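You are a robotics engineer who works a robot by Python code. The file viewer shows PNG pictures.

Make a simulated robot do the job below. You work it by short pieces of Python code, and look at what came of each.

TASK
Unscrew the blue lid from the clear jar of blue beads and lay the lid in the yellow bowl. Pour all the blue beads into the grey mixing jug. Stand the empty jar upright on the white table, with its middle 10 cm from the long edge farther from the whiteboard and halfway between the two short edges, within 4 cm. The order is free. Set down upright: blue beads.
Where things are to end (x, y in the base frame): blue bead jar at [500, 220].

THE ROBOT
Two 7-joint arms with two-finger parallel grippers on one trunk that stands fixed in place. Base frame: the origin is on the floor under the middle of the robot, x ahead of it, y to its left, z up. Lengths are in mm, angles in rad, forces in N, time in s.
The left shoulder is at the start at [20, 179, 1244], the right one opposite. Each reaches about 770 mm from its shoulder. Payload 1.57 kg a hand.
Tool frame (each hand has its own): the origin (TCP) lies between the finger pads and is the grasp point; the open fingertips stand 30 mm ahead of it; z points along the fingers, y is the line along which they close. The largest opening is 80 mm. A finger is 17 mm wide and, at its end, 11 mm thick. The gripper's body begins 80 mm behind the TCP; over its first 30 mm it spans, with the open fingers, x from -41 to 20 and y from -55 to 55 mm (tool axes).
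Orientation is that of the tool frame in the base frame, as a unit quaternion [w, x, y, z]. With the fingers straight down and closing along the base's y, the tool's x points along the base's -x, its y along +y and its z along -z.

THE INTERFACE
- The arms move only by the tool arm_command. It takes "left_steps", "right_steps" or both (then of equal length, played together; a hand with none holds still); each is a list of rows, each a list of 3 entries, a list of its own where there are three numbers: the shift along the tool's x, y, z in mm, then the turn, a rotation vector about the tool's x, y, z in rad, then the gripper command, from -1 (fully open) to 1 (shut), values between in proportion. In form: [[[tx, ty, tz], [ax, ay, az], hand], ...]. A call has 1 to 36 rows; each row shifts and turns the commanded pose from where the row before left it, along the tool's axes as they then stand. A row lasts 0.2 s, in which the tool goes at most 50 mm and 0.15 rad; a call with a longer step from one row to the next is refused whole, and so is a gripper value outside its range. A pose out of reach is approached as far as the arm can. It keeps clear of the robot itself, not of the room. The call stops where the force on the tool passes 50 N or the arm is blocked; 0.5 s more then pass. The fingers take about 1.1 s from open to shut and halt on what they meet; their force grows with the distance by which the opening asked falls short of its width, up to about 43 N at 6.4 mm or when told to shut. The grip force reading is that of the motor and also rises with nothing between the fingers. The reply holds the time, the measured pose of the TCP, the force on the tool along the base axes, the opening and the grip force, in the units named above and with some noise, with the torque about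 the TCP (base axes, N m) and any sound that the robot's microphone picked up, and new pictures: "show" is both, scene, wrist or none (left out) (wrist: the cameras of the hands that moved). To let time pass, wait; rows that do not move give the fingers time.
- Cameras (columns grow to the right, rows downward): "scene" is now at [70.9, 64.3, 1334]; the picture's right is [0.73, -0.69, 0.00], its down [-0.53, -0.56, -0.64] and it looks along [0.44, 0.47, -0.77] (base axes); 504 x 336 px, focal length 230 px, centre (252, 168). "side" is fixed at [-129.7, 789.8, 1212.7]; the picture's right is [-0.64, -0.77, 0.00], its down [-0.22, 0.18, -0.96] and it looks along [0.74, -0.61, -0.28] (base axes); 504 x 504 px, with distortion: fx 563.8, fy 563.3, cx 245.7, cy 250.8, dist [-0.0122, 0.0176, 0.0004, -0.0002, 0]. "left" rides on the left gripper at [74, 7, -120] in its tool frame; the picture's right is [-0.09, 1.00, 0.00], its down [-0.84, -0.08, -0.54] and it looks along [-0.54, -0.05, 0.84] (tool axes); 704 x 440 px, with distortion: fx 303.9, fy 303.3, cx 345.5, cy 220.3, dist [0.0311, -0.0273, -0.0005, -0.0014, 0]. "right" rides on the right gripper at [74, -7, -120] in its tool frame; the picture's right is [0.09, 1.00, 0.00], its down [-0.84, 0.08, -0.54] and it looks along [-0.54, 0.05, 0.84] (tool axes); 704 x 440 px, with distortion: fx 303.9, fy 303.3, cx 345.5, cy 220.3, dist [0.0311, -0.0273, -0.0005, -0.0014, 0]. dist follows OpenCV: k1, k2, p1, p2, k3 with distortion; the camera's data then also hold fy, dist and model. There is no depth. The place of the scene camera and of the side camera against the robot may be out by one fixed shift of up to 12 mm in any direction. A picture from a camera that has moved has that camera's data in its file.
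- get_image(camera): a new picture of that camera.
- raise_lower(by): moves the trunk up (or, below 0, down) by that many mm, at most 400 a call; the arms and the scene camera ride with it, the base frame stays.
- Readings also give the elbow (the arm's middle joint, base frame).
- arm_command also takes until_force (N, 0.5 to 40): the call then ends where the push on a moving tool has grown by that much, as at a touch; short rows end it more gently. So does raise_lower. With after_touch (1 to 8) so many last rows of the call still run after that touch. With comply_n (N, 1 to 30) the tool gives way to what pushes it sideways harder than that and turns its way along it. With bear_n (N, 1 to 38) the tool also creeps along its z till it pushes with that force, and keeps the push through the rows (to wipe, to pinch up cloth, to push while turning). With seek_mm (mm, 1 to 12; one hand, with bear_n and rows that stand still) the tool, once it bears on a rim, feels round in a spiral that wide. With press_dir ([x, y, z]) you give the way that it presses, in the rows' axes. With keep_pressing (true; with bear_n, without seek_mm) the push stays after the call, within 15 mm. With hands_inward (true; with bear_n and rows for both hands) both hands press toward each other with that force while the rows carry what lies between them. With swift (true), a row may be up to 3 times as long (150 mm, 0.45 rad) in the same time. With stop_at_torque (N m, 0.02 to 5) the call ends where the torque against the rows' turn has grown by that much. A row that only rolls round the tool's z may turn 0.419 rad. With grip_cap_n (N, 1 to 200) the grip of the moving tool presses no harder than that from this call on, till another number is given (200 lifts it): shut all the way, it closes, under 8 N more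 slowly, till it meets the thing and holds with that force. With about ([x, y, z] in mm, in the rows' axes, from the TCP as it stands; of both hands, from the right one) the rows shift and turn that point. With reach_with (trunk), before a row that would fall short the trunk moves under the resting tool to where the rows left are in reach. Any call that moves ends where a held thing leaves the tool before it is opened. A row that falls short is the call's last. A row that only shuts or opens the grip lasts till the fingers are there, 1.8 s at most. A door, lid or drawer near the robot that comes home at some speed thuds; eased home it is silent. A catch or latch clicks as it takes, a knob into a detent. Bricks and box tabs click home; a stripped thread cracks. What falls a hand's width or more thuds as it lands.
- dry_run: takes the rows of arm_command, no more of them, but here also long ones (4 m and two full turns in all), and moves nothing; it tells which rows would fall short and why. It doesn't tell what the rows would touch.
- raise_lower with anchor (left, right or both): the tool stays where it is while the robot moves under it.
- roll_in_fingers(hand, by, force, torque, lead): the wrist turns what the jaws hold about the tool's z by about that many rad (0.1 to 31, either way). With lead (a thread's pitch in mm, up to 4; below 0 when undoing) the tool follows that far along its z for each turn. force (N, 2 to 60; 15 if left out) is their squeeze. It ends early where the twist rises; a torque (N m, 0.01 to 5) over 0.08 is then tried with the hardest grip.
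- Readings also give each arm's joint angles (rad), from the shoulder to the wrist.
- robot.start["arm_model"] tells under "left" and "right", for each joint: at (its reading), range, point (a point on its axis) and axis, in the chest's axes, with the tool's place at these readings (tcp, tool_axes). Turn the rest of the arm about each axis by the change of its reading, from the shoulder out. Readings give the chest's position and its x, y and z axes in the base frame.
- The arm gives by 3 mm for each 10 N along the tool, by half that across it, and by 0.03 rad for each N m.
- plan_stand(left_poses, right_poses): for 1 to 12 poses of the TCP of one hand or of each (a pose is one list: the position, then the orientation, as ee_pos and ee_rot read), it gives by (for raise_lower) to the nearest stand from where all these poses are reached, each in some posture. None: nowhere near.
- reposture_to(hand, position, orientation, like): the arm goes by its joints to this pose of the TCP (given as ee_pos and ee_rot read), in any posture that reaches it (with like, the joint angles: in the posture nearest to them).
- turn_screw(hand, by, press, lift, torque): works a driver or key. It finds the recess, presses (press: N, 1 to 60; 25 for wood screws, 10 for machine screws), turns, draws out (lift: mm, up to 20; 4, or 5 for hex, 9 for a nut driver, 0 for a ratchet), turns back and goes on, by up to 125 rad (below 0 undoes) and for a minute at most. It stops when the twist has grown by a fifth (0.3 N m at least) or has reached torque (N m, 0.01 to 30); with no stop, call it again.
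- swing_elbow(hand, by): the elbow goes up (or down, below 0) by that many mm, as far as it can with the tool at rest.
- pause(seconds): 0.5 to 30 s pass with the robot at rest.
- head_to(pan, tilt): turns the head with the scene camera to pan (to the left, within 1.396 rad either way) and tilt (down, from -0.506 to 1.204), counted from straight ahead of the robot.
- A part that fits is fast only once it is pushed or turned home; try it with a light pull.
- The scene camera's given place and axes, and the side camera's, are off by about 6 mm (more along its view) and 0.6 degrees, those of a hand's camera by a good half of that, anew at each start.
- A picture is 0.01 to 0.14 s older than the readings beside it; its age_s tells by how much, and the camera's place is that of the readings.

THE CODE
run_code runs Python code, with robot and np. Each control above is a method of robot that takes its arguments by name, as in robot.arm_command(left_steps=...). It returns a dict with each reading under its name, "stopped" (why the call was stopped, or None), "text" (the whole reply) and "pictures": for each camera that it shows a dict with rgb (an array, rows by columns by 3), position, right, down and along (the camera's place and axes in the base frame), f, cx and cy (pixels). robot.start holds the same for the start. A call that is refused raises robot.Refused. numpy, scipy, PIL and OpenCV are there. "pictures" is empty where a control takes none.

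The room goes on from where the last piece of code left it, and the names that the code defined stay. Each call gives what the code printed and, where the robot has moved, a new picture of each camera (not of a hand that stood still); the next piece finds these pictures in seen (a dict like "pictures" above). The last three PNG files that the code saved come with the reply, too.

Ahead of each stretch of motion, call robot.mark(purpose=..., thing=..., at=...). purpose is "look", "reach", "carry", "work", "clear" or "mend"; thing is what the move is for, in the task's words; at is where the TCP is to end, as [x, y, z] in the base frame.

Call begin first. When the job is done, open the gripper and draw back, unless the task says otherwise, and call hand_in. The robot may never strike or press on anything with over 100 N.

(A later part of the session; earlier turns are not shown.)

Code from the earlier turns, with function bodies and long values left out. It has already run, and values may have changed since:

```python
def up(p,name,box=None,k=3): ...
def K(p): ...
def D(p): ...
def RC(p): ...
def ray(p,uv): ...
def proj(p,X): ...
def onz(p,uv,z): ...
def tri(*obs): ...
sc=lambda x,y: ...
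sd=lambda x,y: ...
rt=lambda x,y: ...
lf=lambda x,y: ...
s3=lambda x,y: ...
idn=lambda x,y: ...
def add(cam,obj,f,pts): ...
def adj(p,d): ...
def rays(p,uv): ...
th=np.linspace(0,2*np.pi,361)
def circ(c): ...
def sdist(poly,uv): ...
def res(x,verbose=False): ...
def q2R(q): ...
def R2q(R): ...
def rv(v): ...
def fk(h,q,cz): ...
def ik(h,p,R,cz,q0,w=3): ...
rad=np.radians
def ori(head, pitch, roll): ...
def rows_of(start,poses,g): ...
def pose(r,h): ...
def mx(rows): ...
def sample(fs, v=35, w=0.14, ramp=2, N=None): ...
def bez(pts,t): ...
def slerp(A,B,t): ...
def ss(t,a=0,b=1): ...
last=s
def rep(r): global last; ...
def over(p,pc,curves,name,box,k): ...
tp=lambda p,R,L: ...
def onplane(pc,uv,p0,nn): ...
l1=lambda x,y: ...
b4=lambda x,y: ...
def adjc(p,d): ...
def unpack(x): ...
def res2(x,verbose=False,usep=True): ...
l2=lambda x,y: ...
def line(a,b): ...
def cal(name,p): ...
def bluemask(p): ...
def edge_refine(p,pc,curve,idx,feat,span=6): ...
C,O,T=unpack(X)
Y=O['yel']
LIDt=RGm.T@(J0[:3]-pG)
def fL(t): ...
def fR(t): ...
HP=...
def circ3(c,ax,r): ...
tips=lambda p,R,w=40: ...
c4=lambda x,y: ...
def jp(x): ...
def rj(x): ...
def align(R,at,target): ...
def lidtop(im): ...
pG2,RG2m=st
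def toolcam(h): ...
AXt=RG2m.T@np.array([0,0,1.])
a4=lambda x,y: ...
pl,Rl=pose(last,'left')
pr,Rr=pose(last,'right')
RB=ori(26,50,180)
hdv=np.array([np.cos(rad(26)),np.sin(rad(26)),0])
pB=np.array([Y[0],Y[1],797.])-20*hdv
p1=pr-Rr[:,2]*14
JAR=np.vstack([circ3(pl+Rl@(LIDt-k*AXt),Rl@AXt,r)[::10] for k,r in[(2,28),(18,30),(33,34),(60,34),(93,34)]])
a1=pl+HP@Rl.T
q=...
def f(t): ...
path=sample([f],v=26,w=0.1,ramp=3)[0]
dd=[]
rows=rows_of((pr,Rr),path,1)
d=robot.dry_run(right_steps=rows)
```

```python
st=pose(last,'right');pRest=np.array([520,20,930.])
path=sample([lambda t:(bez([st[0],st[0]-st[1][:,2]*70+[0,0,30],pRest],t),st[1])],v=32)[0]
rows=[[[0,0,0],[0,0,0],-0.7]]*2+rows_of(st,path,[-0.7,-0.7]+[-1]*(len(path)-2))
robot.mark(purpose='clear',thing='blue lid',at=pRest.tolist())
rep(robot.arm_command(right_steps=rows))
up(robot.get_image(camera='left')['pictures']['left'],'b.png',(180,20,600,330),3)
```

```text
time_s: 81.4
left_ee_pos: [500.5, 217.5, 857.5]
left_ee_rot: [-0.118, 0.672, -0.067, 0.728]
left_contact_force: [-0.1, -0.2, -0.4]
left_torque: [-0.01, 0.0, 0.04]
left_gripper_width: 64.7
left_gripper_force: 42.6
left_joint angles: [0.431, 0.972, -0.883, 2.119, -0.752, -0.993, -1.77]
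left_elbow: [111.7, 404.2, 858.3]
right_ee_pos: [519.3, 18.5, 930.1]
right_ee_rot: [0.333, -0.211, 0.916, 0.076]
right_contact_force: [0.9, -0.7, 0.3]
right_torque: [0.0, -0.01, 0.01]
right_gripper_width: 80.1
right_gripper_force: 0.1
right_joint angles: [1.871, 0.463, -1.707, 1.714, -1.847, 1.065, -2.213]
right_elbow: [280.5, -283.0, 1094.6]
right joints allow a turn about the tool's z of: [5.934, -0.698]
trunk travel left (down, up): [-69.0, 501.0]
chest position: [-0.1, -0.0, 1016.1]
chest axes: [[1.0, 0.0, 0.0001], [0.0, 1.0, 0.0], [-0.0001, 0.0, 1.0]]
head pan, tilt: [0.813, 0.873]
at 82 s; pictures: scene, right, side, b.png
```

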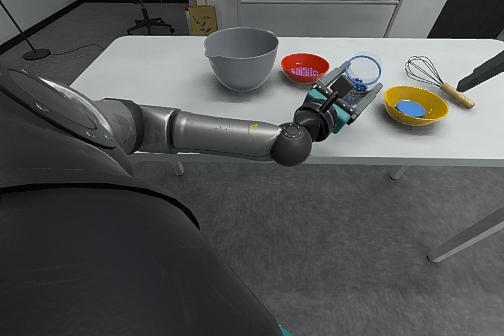

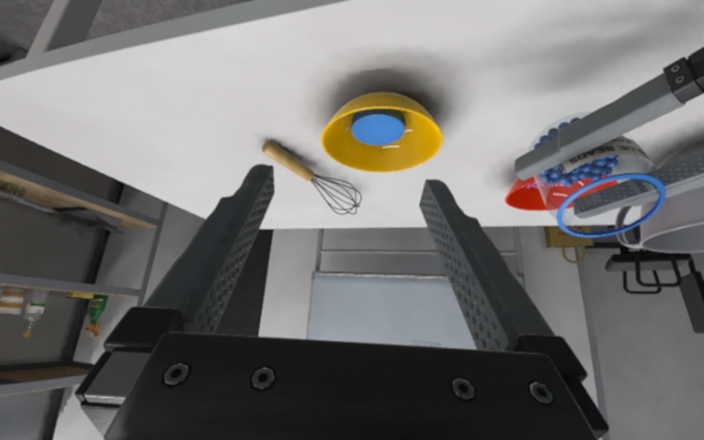

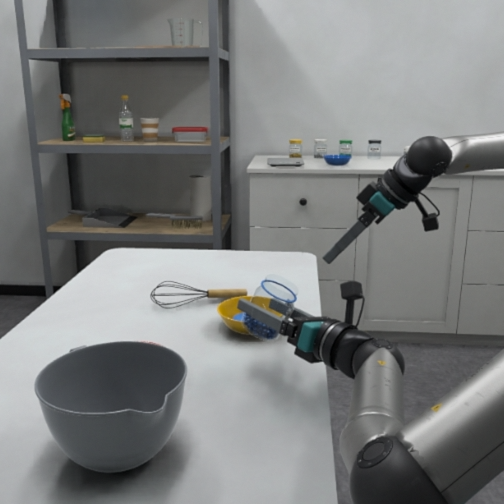

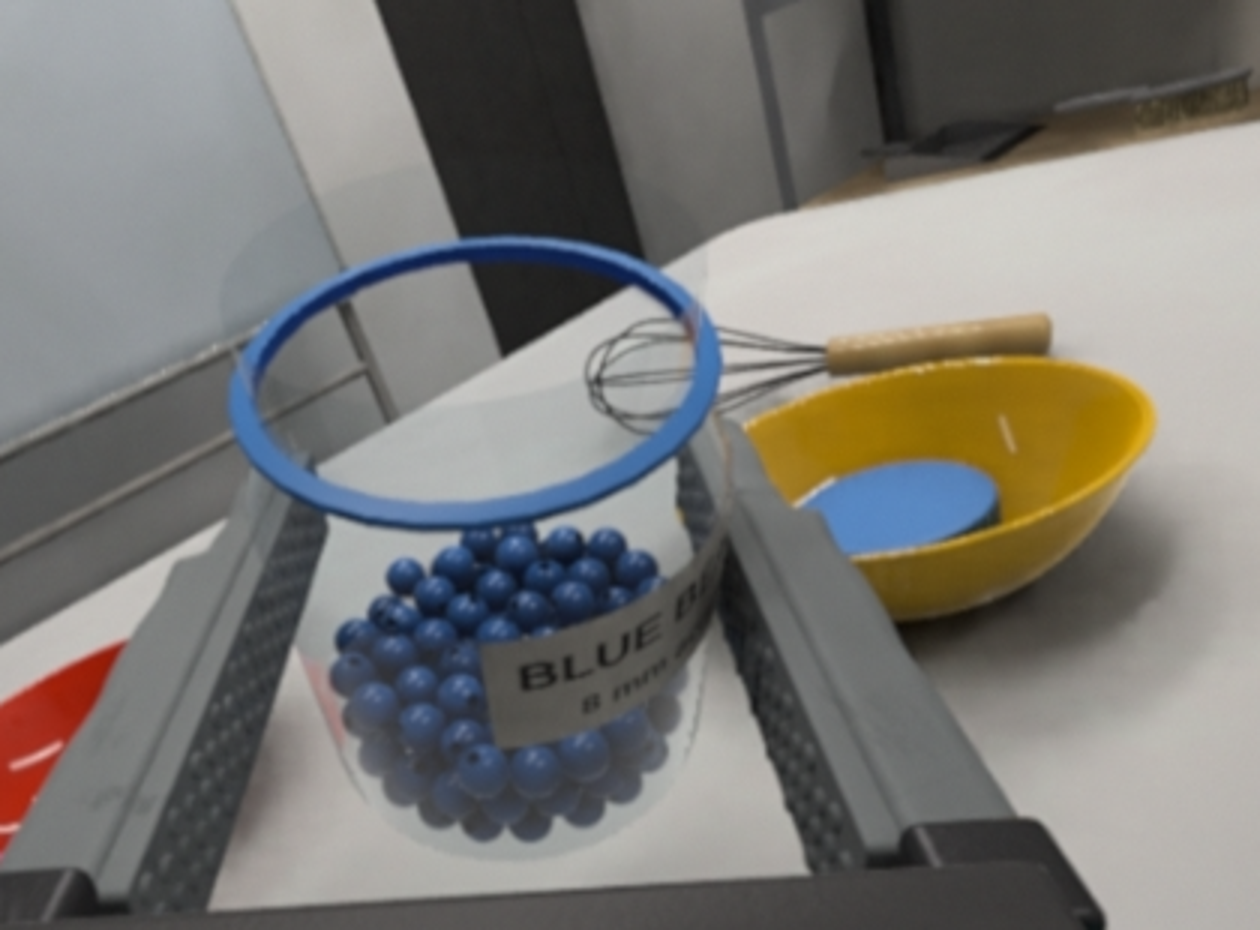

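```python
JG=O['jug'].copy();JG[2]=861;Mt=LIDt-2.5*AXt
JARt=np.vstack([circ3(LIDt-k*AXt,AXt,r)[::15] for k,r in[(2,28),(18,30),(33,34),(48,34),(63,34),(78,34),(94,34)]])
HPt=np.array([[x,y,z] for x in(-9,9) for y in(-48,48) for z in range(-80,31,6)]+[[x,y,z] for x in(-45,-20,0,20) for y in(-55,-25,0,25,55) for z in(-72,-90,-110)]+[[x,y,z] for x,z in[(80,-115),(92,-135),(60,-128),(71,-155),(45,-140)] for y in(-25,0,30)]+[[42*np.cos(t),42*np.sin(t),z] for t in th[::30] for z in(-125,-150,-180,-210)],float)
BODY=np.r_[JARt,HPt]
JUG=np.vstack([circ(JG)[::3],circ([JG[0],JG[1],835,88])[::6],[[355,514,861],[362,498,861],[362,530,861],[570,505,862],[590,505,855],[598,505,830]]])
def clr(p,R): return np.linalg.norm((p+BODY@R.T)[:,None]-JUG,axis=2).min()
HD=28;lat=np.array([-np.sin(rad(HD+12)),np.cos(rad(HD+12)),0])
def pourpose(roll):
    R=ori(HD,np.interp(roll,[50,120,162],[20,20,14]),-roll)
    off=np.interp(roll,[50,95,130,162],[-32,-22,-8,2]);z=np.interp(roll,[50,70,90,105,120,140,162],[965,943,916,903,893,886,886])
    return np.r_[JG[:2],z]+lat*off-R@Mt,R
q=np.array(last['left_joint angles']);st=pose(last,'left');E=pourpose(50)
def fc(t):
    mid=ori(18,16,0)
    R=slerp(slerp(st[1],mid,t),slerp(mid,E[1],t),t*t)
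    return bez([st[0],st[0]+[5,50,85],E[0]+[10,-90,12],E[0]],t),R
pc=sample([fc],v=24,w=0.1,ramp=3)[0]
rolls=50+112*np.cumsum(np.r_[.6,1.3,1.6,1.6,1.5,1.4,1.2,1,np.full(20,.8),1,1.2,1.4,1.5,1.5,1.4,1,.5])/np.sum(np.r_[.6,1.3,1.6,1.6,1.5,1.4,1.2,1,np.full(20,.8),1,1.2,1.4,1.5,1.5,1.4,1,.5])
pp=[pourpose(x) for x in rolls]
for A in pc+pp[::2]+pp[-1:]:
    q,e=ik('left',*A,1015,q);print(A[0].round(),(A[0]+A[1]@Mt).round(),'tilt',round(np.degrees(np.arccos((A[1]@AXt)[2]))),'clr',round(clr(*A)),q.round(2),fk('left',q,1015)[2][3].round(),round(e,1))
rc=rows_of(st,pc,1);print(mx(rc),robot.dry_run(left_steps=rows_of(st,pc+pp[2::3],1))['text'])
```

```text
[501. 220. 862.] [485. 207. 908.] tilt 24 clr 146 [ 0.44  0.98 -0.88  2.13 -0.72 -1.   -1.78] [113. 409. 859.] 0.0
[501. 227. 872.] [486. 214. 918.] tilt 23 clr 140 [ 0.46  1.   -0.86  2.15 -0.66 -1.01 -1.8 ] [114. 413. 866.] 0.0
[503. 238. 885.] [489. 226. 931.] tilt 21 clr 130 [ 0.49  1.03 -0.84  2.18 -0.56 -1.04 -1.82] [115. 419. 876.] 0.0
[504. 254. 900.] [492. 244. 948.] tilt 18 clr 118 [ 0.52  1.08 -0.8   2.21 -0.43 -1.06 -1.84] [115. 426. 890.] 0.0
[506. 273. 913.] [496. 265. 961.] tilt 15 clr 106 [ 0.55  1.12 -0.76  2.22 -0.31 -1.08 -1.84] [113. 433. 903.] 0.0
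[507. 293. 922.] [499. 288. 971.] tilt 11 clr 94 [ 0.58  1.16 -0.72  2.22 -0.19 -1.1  -1.82] [111. 439. 915.] 0.0
[508. 314. 929.] [502. 312. 979.] tilt 8 clr 80 [ 0.59  1.19 -0.68  2.2  -0.08 -1.11 -1.79] [107. 444. 925.] 0.0
[509. 334. 933.] [503. 335. 983.] tilt 7 clr 67 [ 0.6   1.22 -0.65  2.18 -0.   -1.12 -1.74] [104. 447. 932.] 0.0
[510. 351. 935.] [504. 357. 985.] tilt 10 clr 55 [ 0.6   1.24 -0.61  2.16  0.06 -1.12 -1.69] [101. 450. 938.] 0.0
[510. 367. 937.] [504. 376. 985.] tilt 13 clr 45 [ 0.6   1.26 -0.58  2.13  0.12 -1.12 -1.63] [ 98. 452. 942.] 0.0
[510. 382. 937.] [503. 395. 985.] tilt 17 clr 36 [ 0.59  1.27 -0.55  2.1   0.16 -1.12 -1.57] [ 95. 453. 945.] 0.0
[510. 395. 937.] [501. 412. 983.] tilt 22 clr 30 [ 0.58  1.28 -0.53  2.08  0.2  -1.12 -1.51] [ 93. 454. 948.] 0.0
[509. 408. 936.] [500. 428. 981.] tilt 27 clr 25 [ 0.57  1.29 -0.5   2.05  0.24 -1.11 -1.45] [ 91. 455. 949.] 0.0
[509. 419. 935.] [497. 443. 978.] tilt 31 clr 21 [ 0.55  1.3  -0.47  2.03  0.27 -1.11 -1.38] [ 89. 456. 951.] 0.0
[508. 430. 934.] [495. 456. 975.] tilt 36 clr 20 [ 0.54  1.3  -0.45  2.01  0.3  -1.11 -1.31] [ 88. 457. 952.] 0.0
[507. 440. 933.] [492. 469. 971.] tilt 41 clr 20 [ 0.52  1.31 -0.42  1.98  0.32 -1.1  -1.25] [ 86. 457. 952.] 0.0
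[506. 448. 932.] [490. 478. 968.] tilt 44 clr 21 [ 0.51  1.31 -0.4   1.97  0.34 -1.1  -1.2 ] [ 85. 458. 952.] 0.0
[506. 452. 932.] [488. 484. 966.] tilt 47 clr 22 [ 0.5   1.31 -0.38  1.96  0.35 -1.1  -1.16] [ 84. 458. 952.] 0.0
[506. 454. 931.] [487. 486. 965.] tilt 48 clr 22 [ 0.5   1.31 -0.38  1.95  0.36 -1.1  -1.14] [ 84. 458. 952.] 0.0
[506. 454. 930.] [487. 487. 963.] tilt 50 clr 21 [ 0.49  1.3  -0.37  1.95  0.35 -1.1  -1.12] [ 85. 457. 950.] 0.0
[509. 453. 926.] [486. 488. 953.] tilt 58 clr 15 [ 0.47  1.26 -0.33  1.94  0.33 -1.11 -0.99] [ 88. 454. 940.] 0.0
[511. 453. 923.] [484. 490. 942.] tilt 67 clr 16 [ 0.44  1.21 -0.28  1.93  0.32 -1.12 -0.86] [ 91. 449. 928.] 0.0
[513. 454. 918.] [483. 491. 931.] tilt 75 clr 16 [ 0.41  1.17 -0.24  1.92  0.3  -1.12 -0.76] [ 93. 445. 917.] 0.0
[514. 455. 915.] [482. 492. 923.] tilt 80 clr 11 [ 0.39  1.14 -0.2   1.91  0.29 -1.11 -0.69] [ 93. 442. 909.] 0.0
[515. 456. 912.] [482. 493. 917.] tilt 85 clr 9 [ 0.37  1.12 -0.17  1.91  0.28 -1.11 -0.63] [ 94. 439. 902.] 0.0
[515. 458. 911.] [481. 494. 912.] tilt 89 clr 6 [ 0.36  1.09 -0.14  1.9   0.28 -1.11 -0.57] [ 95. 436. 896.] 0.0
[515. 460. 911.] [480. 495. 908.] tilt 94 clr 4 [ 0.35  1.07 -0.11  1.89  0.27 -1.11 -0.52] [ 95. 433. 890.] 0.0
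[514. 463. 910.] [478. 497. 903.] tilt 98 clr 2 [ 0.33  1.04 -0.07  1.89  0.27 -1.11 -0.47] [ 95. 430. 884.] 0.0
[514. 467. 911.] [477. 499. 900.] tilt 103 clr 2 [ 0.32  1.02 -0.04  1.88  0.28 -1.11 -0.42] [ 96. 426. 878.] 0.0
[513. 470. 911.] [476. 500. 897.] tilt 107 clr 4 [ 0.32  0.99  0.    1.88  0.28 -1.11 -0.37] [ 96. 423. 872.] 0.0
[512. 474. 911.] [474. 502. 893.] tilt 111 clr 6 [ 0.31  0.97  0.04  1.87  0.28 -1.11 -0.33] [ 97. 419. 867.] 0.0
[510. 478. 913.] [473. 503. 891.] tilt 116 clr 11 [ 0.29  0.94  0.08  1.87  0.27 -1.1  -0.28] [ 97. 415. 860.] 0.0
[509. 482. 915.] [472. 505. 890.] tilt 120 clr 14 [ 0.28  0.91  0.12  1.87  0.27 -1.1  -0.23] [ 96. 411. 853.] 0.0
[507. 487. 916.] [471. 506. 888.] tilt 125 clr 16 [ 0.27  0.87  0.17  1.87  0.26 -1.08 -0.18] [ 96. 405. 845.] 0.0
[503. 494. 919.] [469. 508. 886.] tilt 132 clr 21 [ 0.26  0.82  0.23  1.87  0.26 -1.07 -0.11] [ 97. 397. 835.] 0.0
[498. 502. 924.] [467. 510. 886.] tilt 140 clr 23 [ 0.26  0.76  0.3   1.87  0.26 -1.06 -0.04] [ 99. 387. 824.] 0.0
[494. 509. 927.] [466. 512. 886.] tilt 145 clr 22 [ 0.26  0.72  0.36  1.87  0.27 -1.04  0.02] [101. 378. 816.] 0.0
[493. 510. 927.] [465. 512. 886.] tilt 146 clr 22 [ 0.26  0.71  0.37  1.87  0.27 -1.04  0.03] [101. 377. 815.] 0.0
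(np.float64(22.687821197660856), np.float64(0.09461526556530571), 19) every row is in reach
at 85 s; pictures: scene, side
```

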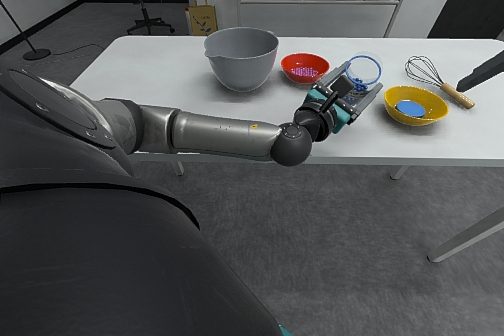

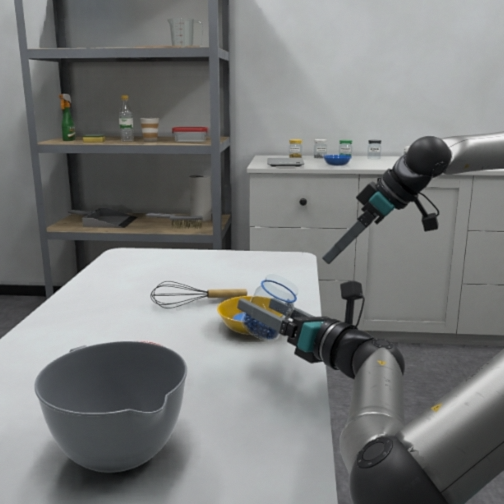

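```python
def pourpose(roll):
    R=ori(HD,np.interp(roll,[50,120,162],[20,18,14]),-roll)
    off=np.interp(roll,[50,95,130,162],[-32,-20,-8,2]);z=np.interp(roll,[50,70,90,105,120,140,162],[965,947,927,913,900,888,886])
    return np.r_[JG[:2],z]+lat*off-R@Mt,R
pp=[pourpose(x) for x in rolls];print([round(clr(*A)) for A in pp])
robot.mark(purpose='carry',thing='clear jar of blue beads',at=E[0].round().tolist())
rep(robot.arm_command(left_steps=rc,show='both'))
im=last['pictures']['left'];over(im,cal('left',im),[circ(O['jug']),circ([JG[0],JG[1],752,38])],'a.png',(0,0,704,440),2)
```

```text
[21, 19, 17, 18, 20, 22, 19, 16, 14, 13, 11, 10, 9, 9, 9, 9, 9, 10, 11, 11, 12, 13, 14, 15, 15, 16, 16, 17, 18, 20, 23, 23, 23, 22, 22, 22]
time_s: 89.6
left_ee_pos: [506.1, 454.9, 932.0]
left_ee_rot: [0.109, 0.637, 0.518, 0.561]
left_contact_force: [0.0, 0.2, -1.3]
left_torque: [-0.03, 0.04, -0.01]
left_gripper_width: 64.7
left_gripper_force: 43.0
left_joint angles: [0.501, 1.306, -0.374, 1.95, 0.361, -1.105, -1.15]
left_elbow: [83.9, 457.4, 950.9]
right_ee_pos: [519.9, 19.4, 929.4]
right_ee_rot: [0.333, -0.211, 0.916, 0.076]
right_contact_force: [-0.1, 0.2, 0.1]
right_torque: [0.01, -0.03, -0.03]
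right_gripper_width: 80.1
right_gripper_force: 0.1
right_joint angles: [1.871, 0.461, -1.707, 1.71, -1.845, 1.065, -2.217]
right_elbow: [281.1, -282.2, 1094.1]
left joints allow a turn about the tool's z of: [1.92, -6.283]
trunk travel left (down, up): [-69.0, 501.0]
chest position: [0.1, 0.1, 1016.1]
chest axes: [[1.0, 0.0, -0.0003], [0.0, 1.0, -0.0001], [0.0003, 0.0001, 1.0]]
head pan, tilt: [0.813, 0.873]
at 90 s; pictures: scene, left, side, a.png
```

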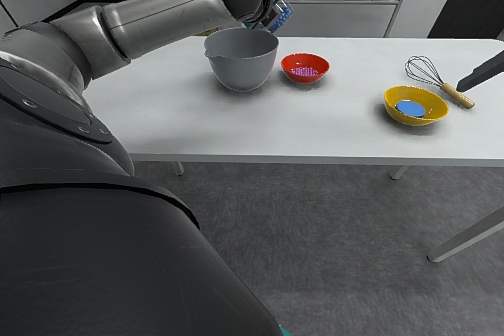

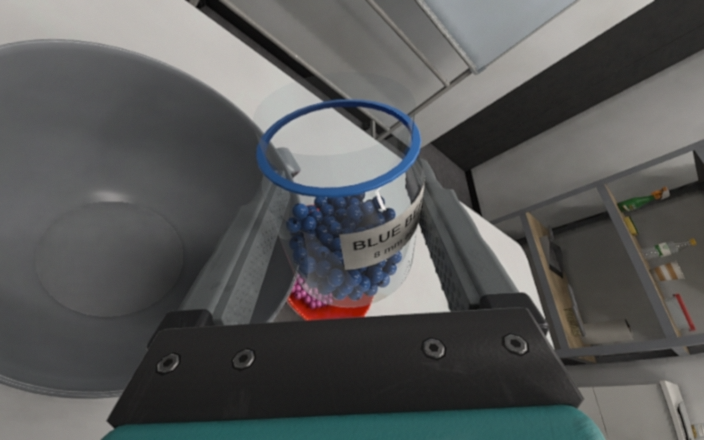

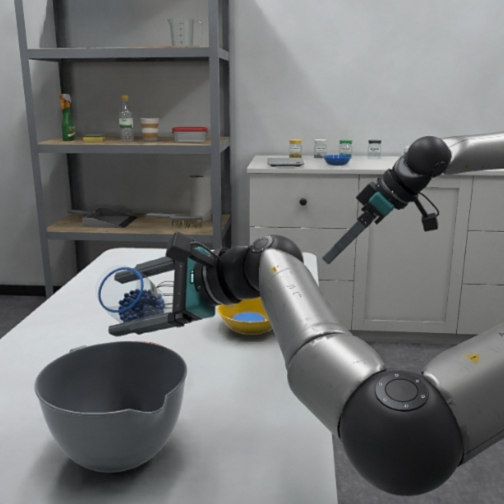

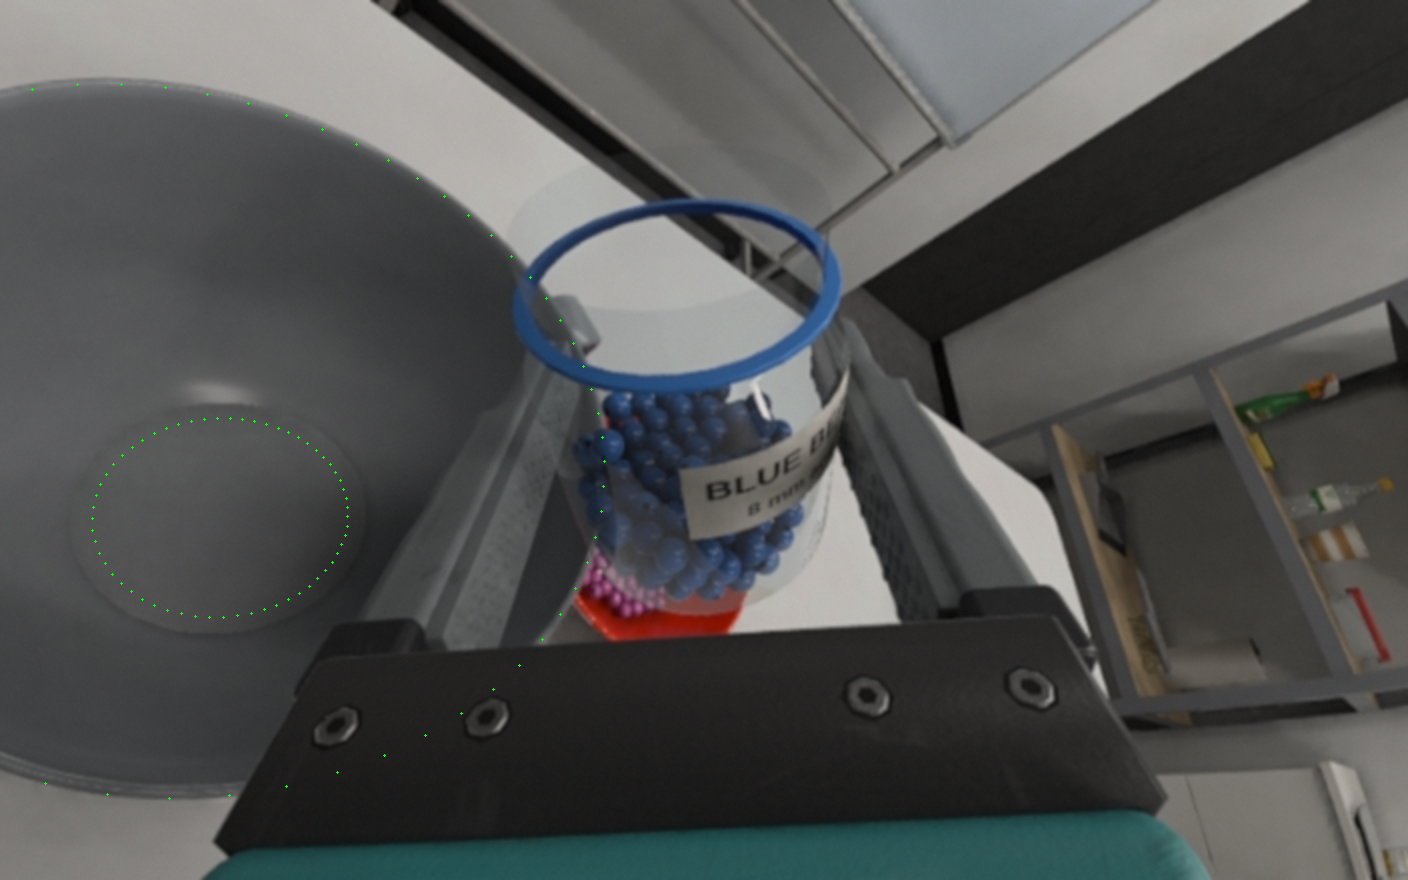

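```python
pp=[(A[0]+[0,0,3],A[1]) for A in pp];st=pose(last,'left')
rows=rows_of(st,pp[:21],1);print(mx(rows),rolls[20])
robot.mark(purpose='work',thing='blue beads',at=pp[-1][0].round().tolist())
rep(robot.arm_command(left_steps=rows))
```

```text
(np.float64(1.9753561947600269), np.float64(0.08764441250843573), 21) 114.62745098039218
time_s: 94.4
left_ee_pos: [511.2, 470.7, 921.9]
left_ee_rot: [0.404, 0.261, 0.766, 0.427]
left_contact_force: [-0.7, 0.7, -0.5]
left_torque: [-0.02, -0.01, -0.01]
left_gripper_width: 64.6
left_gripper_force: 42.4
left_joint angles: [0.307, 1.016, 0.003, 1.894, 0.269, -1.093, -0.344]
left_elbow: [92.3, 430.5, 878.7]
right_ee_pos: [519.7, 19.4, 929.5]
right_ee_rot: [0.333, -0.211, 0.916, 0.076]
right_contact_force: [-0.5, 0.6, -0.6]
right_torque: [-0.01, 0.01, 0.01]
right_gripper_width: 80.1
right_gripper_force: 0.0
right_joint angles: [1.871, 0.461, -1.707, 1.71, -1.845, 1.065, -2.217]
right_elbow: [281.1, -282.2, 1094.1]
left joints allow a turn about the tool's z of: [3.142, -6.283]
trunk travel left (down, up): [-69.0, 501.0]
chest position: [-0.0, -0.0, 1016.1]
chest axes: [[1.0, 0.0, -0.0001], [0.0, 1.0, 0.0], [0.0001, 0.0, 1.0]]
head pan, tilt: [0.813, 0.873]
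at 94 s; pictures: scene, left, side
```

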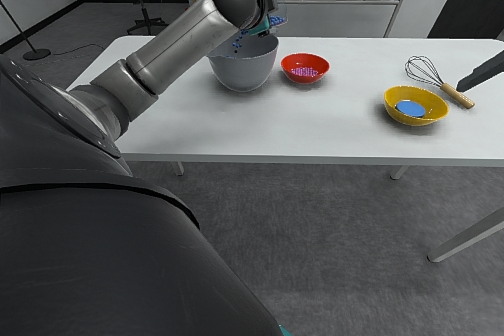

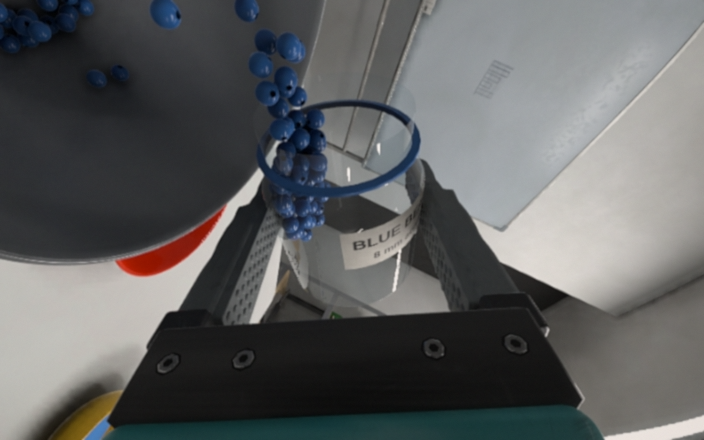

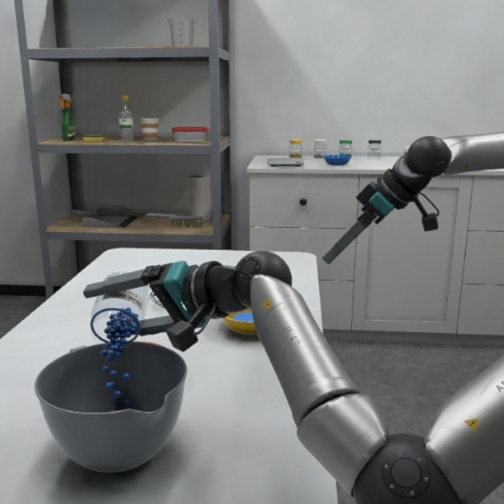

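```python
st=pose(last,'left');rows=rows_of(st,pp[21:],1)+[[[0,0,0],[0,0,0],1]]*2;print(mx(rows))
robot.mark(purpose='work',thing='blue beads',at=pp[-1][0].round().tolist())
rep(robot.arm_command(left_steps=rows))
up(robot.get_image(camera='left')['pictures']['left'],'b.png',(180,20,520,330),3)
```

```text
(np.float64(5.151351338975434), np.float64(0.08250457786624285), 17)
time_s: 98.0
left_ee_pos: [491.7, 510.2, 930.9]
left_ee_rot: [0.567, -0.068, 0.784, 0.242]
left_contact_force: [-1.2, -0.2, -0.3]
left_mean force: [0.13, 0.07, 0.28]
left_torque: [-0.01, -0.01, -0.01]
left_gripper_width: 64.6
left_gripper_force: 43.1
left_joint angles: [0.258, 0.735, 0.356, 1.876, 0.272, -1.04, 0.056]
left_elbow: [98.4, 384.4, 820.5]
right_ee_pos: [519.7, 19.4, 929.5]
right_ee_rot: [0.334, -0.211, 0.916, 0.076]
right_contact_force: [-0.3, 1.0, 0.1]
right_mean force: [0.03, 0.15, 0.24]
right_torque: [0.02, -0.01, 0.03]
right_gripper_width: 80.1
right_gripper_force: 0.0
right_joint angles: [1.871, 0.461, -1.707, 1.71, -1.845, 1.065, -2.217]
right_elbow: [281.1, -282.2, 1094.1]
left joints allow a turn about the tool's z of: [4.014, -6.109]
trunk travel left (down, up): [-69.0, 501.0]
chest position: [-0.1, -0.0, 1016.1]
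chest axes: [[1.0, 0.0, 0.0], [0.0, 1.0, 0.0], [0.0, 0.0, 1.0]]
head pan, tilt: [0.813, 0.873]
at 98 s; pictures: scene, left, side, b.png
```

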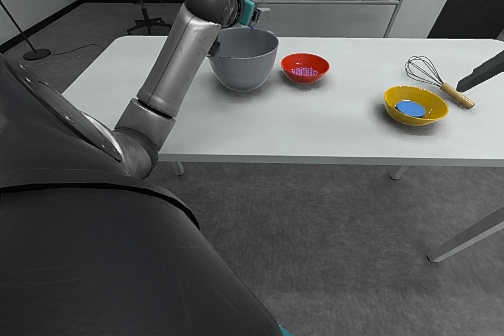

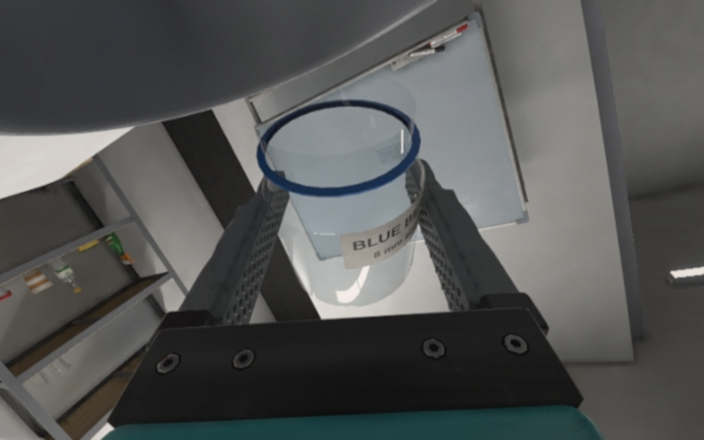

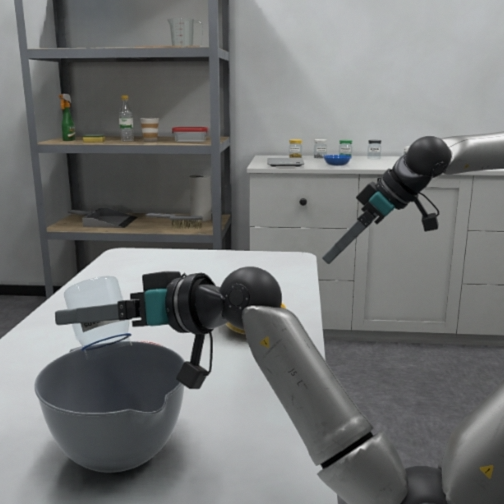

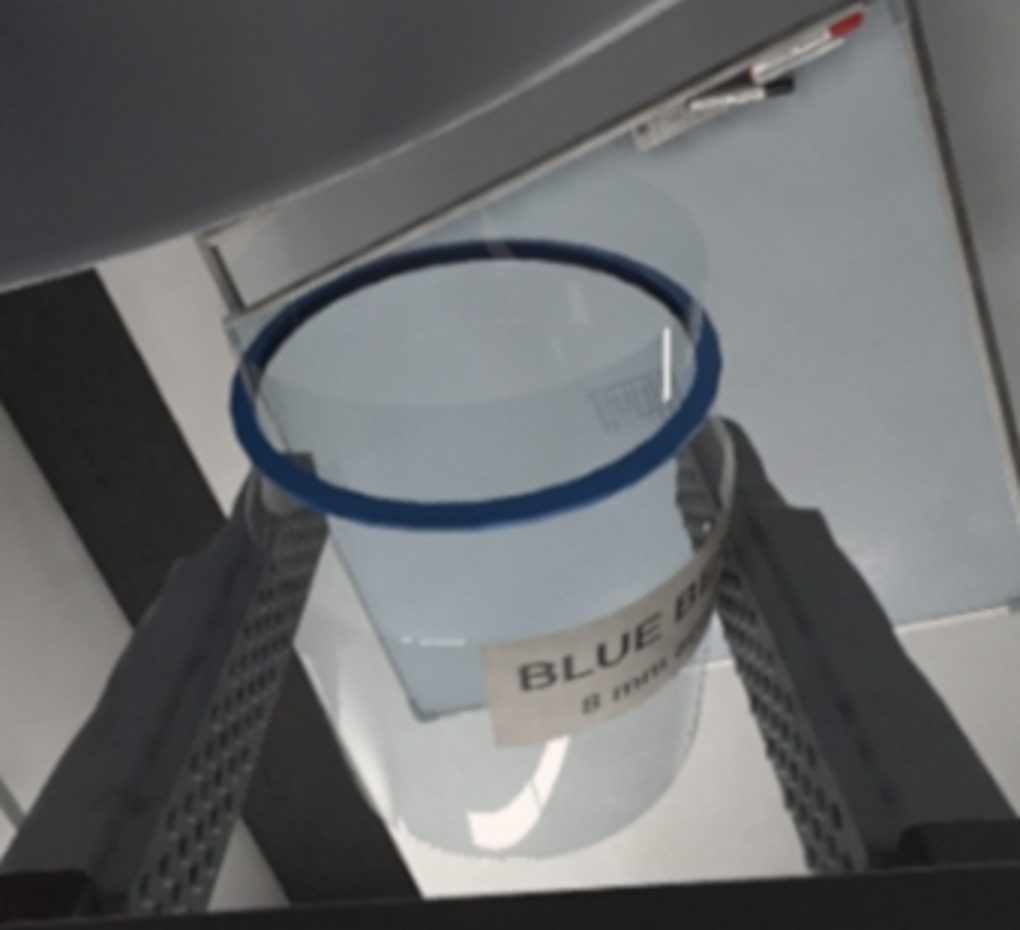

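```python
st=pose(last,'left');GOAL=np.array([500,221,789.3])
def fb(t):
    return bez([st[0],[505,470,958],[512,400,975],[505,221,965],GOAL+[0,0,7]],t),ori(HD*(1-ss(t,.1,.85)),14+t,-162*(1-min(1,t/.62))**1.6)
path=sample([fb],v=28,w=0.14,ramp=3)[0];path[-1]=(path[-1][0],RG2m)
print([round(clr(*A)) for A in path])
k=min(range(len(path)),key=lambda i:abs(np.degrees(np.arccos((path[i][1]@AXt)[2]))-55));print(k,path[k][0])
q=np.array(last['left_joint angles'])
for A in path[::3]:
    q,e=ik('left',*A,1015,q);print(A[0].round(),q.round(2),fk('left',q,1015)[2][3].round())
rows=rows_of(st,path,1);d=robot.dry_run(left_steps=rows);print(mx(rows),d['text'])
if min(clr(*A) for A in path)>14 and 'every row' in d['text']:
    robot.mark(purpose='carry',thing='empty jar',at=GOAL.round().tolist())
    r=robot.arm_command(left_steps=rows[:k+1],show='wrist');up(r['pictures']['left'],'a.png',None,2)
    if r['stopped'] is None: r=robot.arm_command(left_steps=rows[k+1:])
    print(r['stopped'],r['left_ee_pos'],r['left_contact_force'],r['left_gripper_width'])
    if r['stopped'] is None and r['left_gripper_width']>63:
        s2=pose(r,'left')
        r=robot.arm_command(left_steps=rows_of(s2,[(s2[0]+[0,0,-1.5*i],slerp(s2[1],RG2m,min(1,i/2))) for i in range(1,9)],1),until_force=2.5)
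    rep(r)
```

```text
[26, 27, 29, 33, 39, 42, 42, 41, 41, 42, 43, 45, 46, 44, 43, 42, 43, 44, 46, 49, 53, 60, 71, 86, 96, 108, 123, 134, 142, 145, 147, 148]
14 [503.451 442.368 954.927]
[492. 509. 931.] [ 0.25  0.75  0.35  1.88  0.28 -1.04  0.04] [ 97. 385. 821.]
[494. 502. 936.] [ 0.22  0.87  0.27  1.9   0.28 -1.03 -0.1 ] [ 86. 406. 843.]
[497. 490. 942.] [ 0.19  1.03  0.15  1.92  0.27 -1.03 -0.29] [ 76. 431. 877.]
[500. 476. 947.] [ 0.21  1.18  0.01  1.95  0.28 -1.02 -0.5 ] [ 71. 449. 914.]
[502. 457. 952.] [ 0.28  1.3  -0.13  1.98  0.29 -1.01 -0.77] [ 70. 458. 943.]
[504. 434. 956.] [ 0.37  1.35 -0.26  2.03  0.31 -1.   -1.1 ] [ 71. 462. 959.]
[506. 403. 957.] [ 0.46  1.37 -0.37  2.08  0.33 -0.98 -1.47] [ 74. 462. 966.]
[507. 358. 953.] [ 0.55  1.35 -0.48  2.14  0.33 -0.95 -1.84] [ 81. 461. 963.]
[505. 286. 924.] [ 0.57  1.24 -0.58  2.22  0.25 -0.95 -2.  ] [ 99. 450. 936.]
[502. 234. 863.] [ 0.47  1.06 -0.67  2.22 -0.   -0.98 -1.96] [111. 425. 885.]
[500. 221. 803.] [ 0.35  0.97 -0.71  2.13 -0.22 -0.91 -1.89] [103. 408. 853.]
(np.float64(27.189464167300454), np.float64(0.13606936699224798), 32) every row is in reach
None [501.6, 221.0, 797.1] [0.1, -0.6, -0.4] 64.6
time_s: 107.2
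left_ee_pos: [502.1, 221.2, 789.6]
left_ee_rot: [-0.003, 0.792, 0.001, 0.611]
left_contact_force: [-0.4, 0.2, 0.2]
left_torque: [0.0, 0.0, -0.01]
left_gripper_width: 64.6
left_gripper_force: 42.8
left_joint angles: [0.36, 0.958, -0.757, 2.089, -0.288, -0.89, -1.829]
left_elbow: [102.1, 407.0, 850.4]
right_ee_pos: [519.6, 19.4, 929.5]
right_ee_rot: [0.333, -0.211, 0.916, 0.076]
right_contact_force: [0.4, -0.2, -0.7]
right_torque: [-0.02, -0.01, 0.0]
right_gripper_width: 80.1
right_gripper_force: 0.1
right_joint angles: [1.871, 0.461, -1.707, 1.71, -1.845, 1.065, -2.217]
right_elbow: [281.1, -282.2, 1094.1]
left joints allow a turn about the tool's z of: [2.094, -3.491]
trunk travel left (down, up): [-69.0, 501.0]
chest position: [-0.1, -0.0, 1016.1]
chest axes: [[1.0, 0.0, 0.0], [0.0, 1.0, 0.0], [0.0, 0.0, 1.0]]
head pan, tilt: [0.813, 0.873]
stopped in row 7 (left hand): the force on the tool changed by as much as was asked; the commanded pose now lies on the row's line, as far along as the tool got
at 107 s; pictures: scene, left, side, a.png
```

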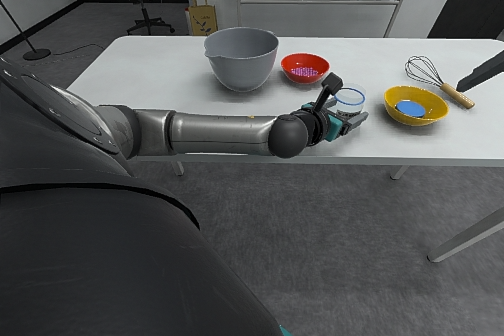

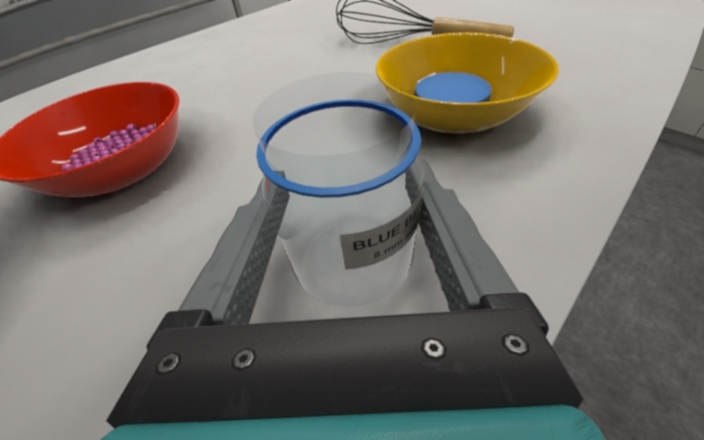

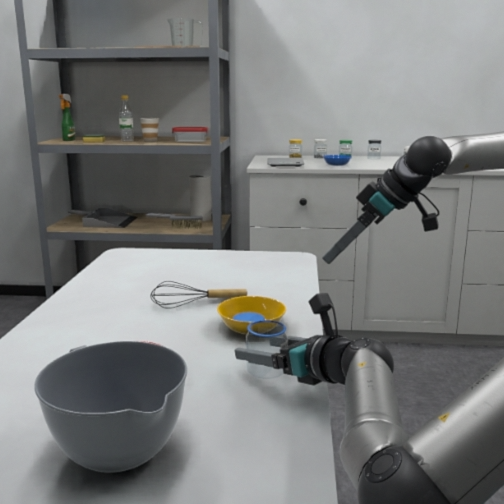

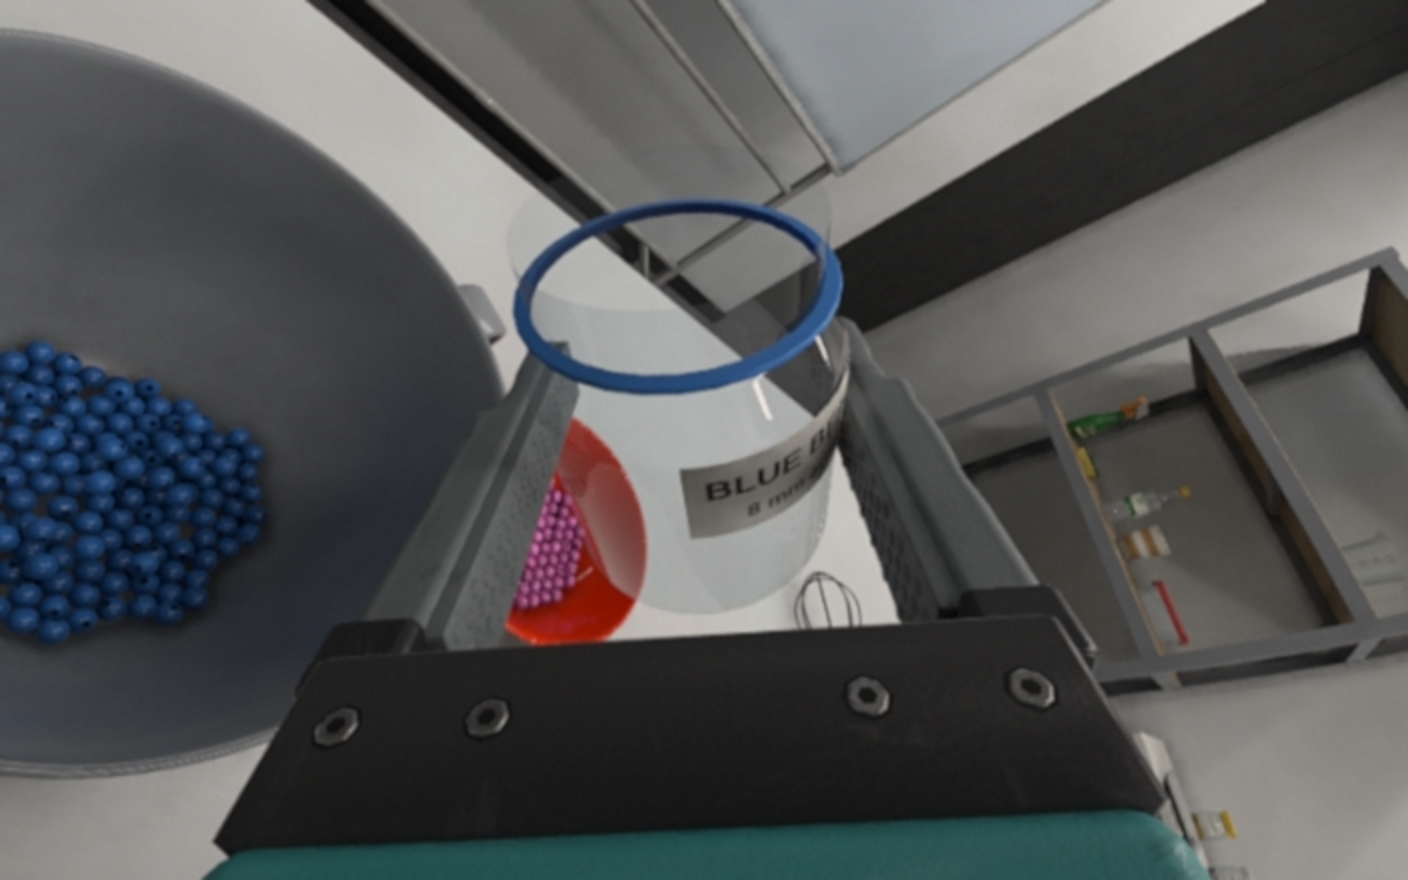

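```python
st=pose(last,'left');pE=np.array([440,221,960.])
path=sample([lambda t:(bez([st[0],st[0]+[-55,0,50],pE],t),slerp(st[1],ori(0,40,0),ss(t,.2,1)))],v=28,w=0.1)[0]
rows=[[[0,0,0],[0,0,0],-1]]+rows_of(st,path,-1);d=robot.dry_run(left_steps=rows);print(d['text'])
if 'every row' in d['text']:
    robot.mark(purpose='clear',thing='empty jar',at=pE.tolist())
    rep(robot.arm_command(left_steps=rows))
    im=robot.get_image(camera='left')['pictures']['left']
    over(im,cal('left',im),[circ([500,220,824,30]),circ(O['yel']),circ(O['red'])],'a.png',(0,0,704,440),2)
    up(robot.get_image(camera='scene')['pictures']['scene'],'b.png',(60,20,504,200),3)
    im=robot.get_image(camera='side')['pictures']['side'];up(im,'c.png',(0,230,340,504),4)
```

```text
every row is in reach
time_s: 109.8
left_ee_pos: [438.2, 221.6, 959.0]
left_ee_rot: [0.0, 0.905, 0.0, 0.426]
left_contact_force: [0.1, -0.2, 0.3]
left_torque: [-0.04, 0.03, 0.01]
left_gripper_width: 79.6
left_gripper_force: 0.0
left_joint angles: [1.025, 1.052, -0.59, 2.335, 0.925, -1.653, -2.21]
left_elbow: [168.4, 423.2, 953.3]
right_ee_pos: [519.6, 19.4, 929.5]
right_ee_rot: [0.334, -0.211, 0.916, 0.076]
right_contact_force: [1.4, 0.1, -0.3]
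right_torque: [0.0, 0.0, 0.02]
right_gripper_width: 80.1
right_gripper_force: 0.1
right_joint angles: [1.871, 0.461, -1.707, 1.71, -1.845, 1.065, -2.217]
right_elbow: [281.1, -282.2, 1094.1]
left joints allow a turn about the tool's z of: [0.873, -5.585]
trunk travel left (down, up): [-69.0, 501.0]
chest position: [-0.1, -0.0, 1016.1]
chest axes: [[1.0, 0.0, 0.0], [0.0, 1.0, 0.0], [0.0, 0.0, 1.0]]
head pan, tilt: [0.813, 0.873]
at 110 s; pictures: scene, left, side, a.png, b.png, c.png
```

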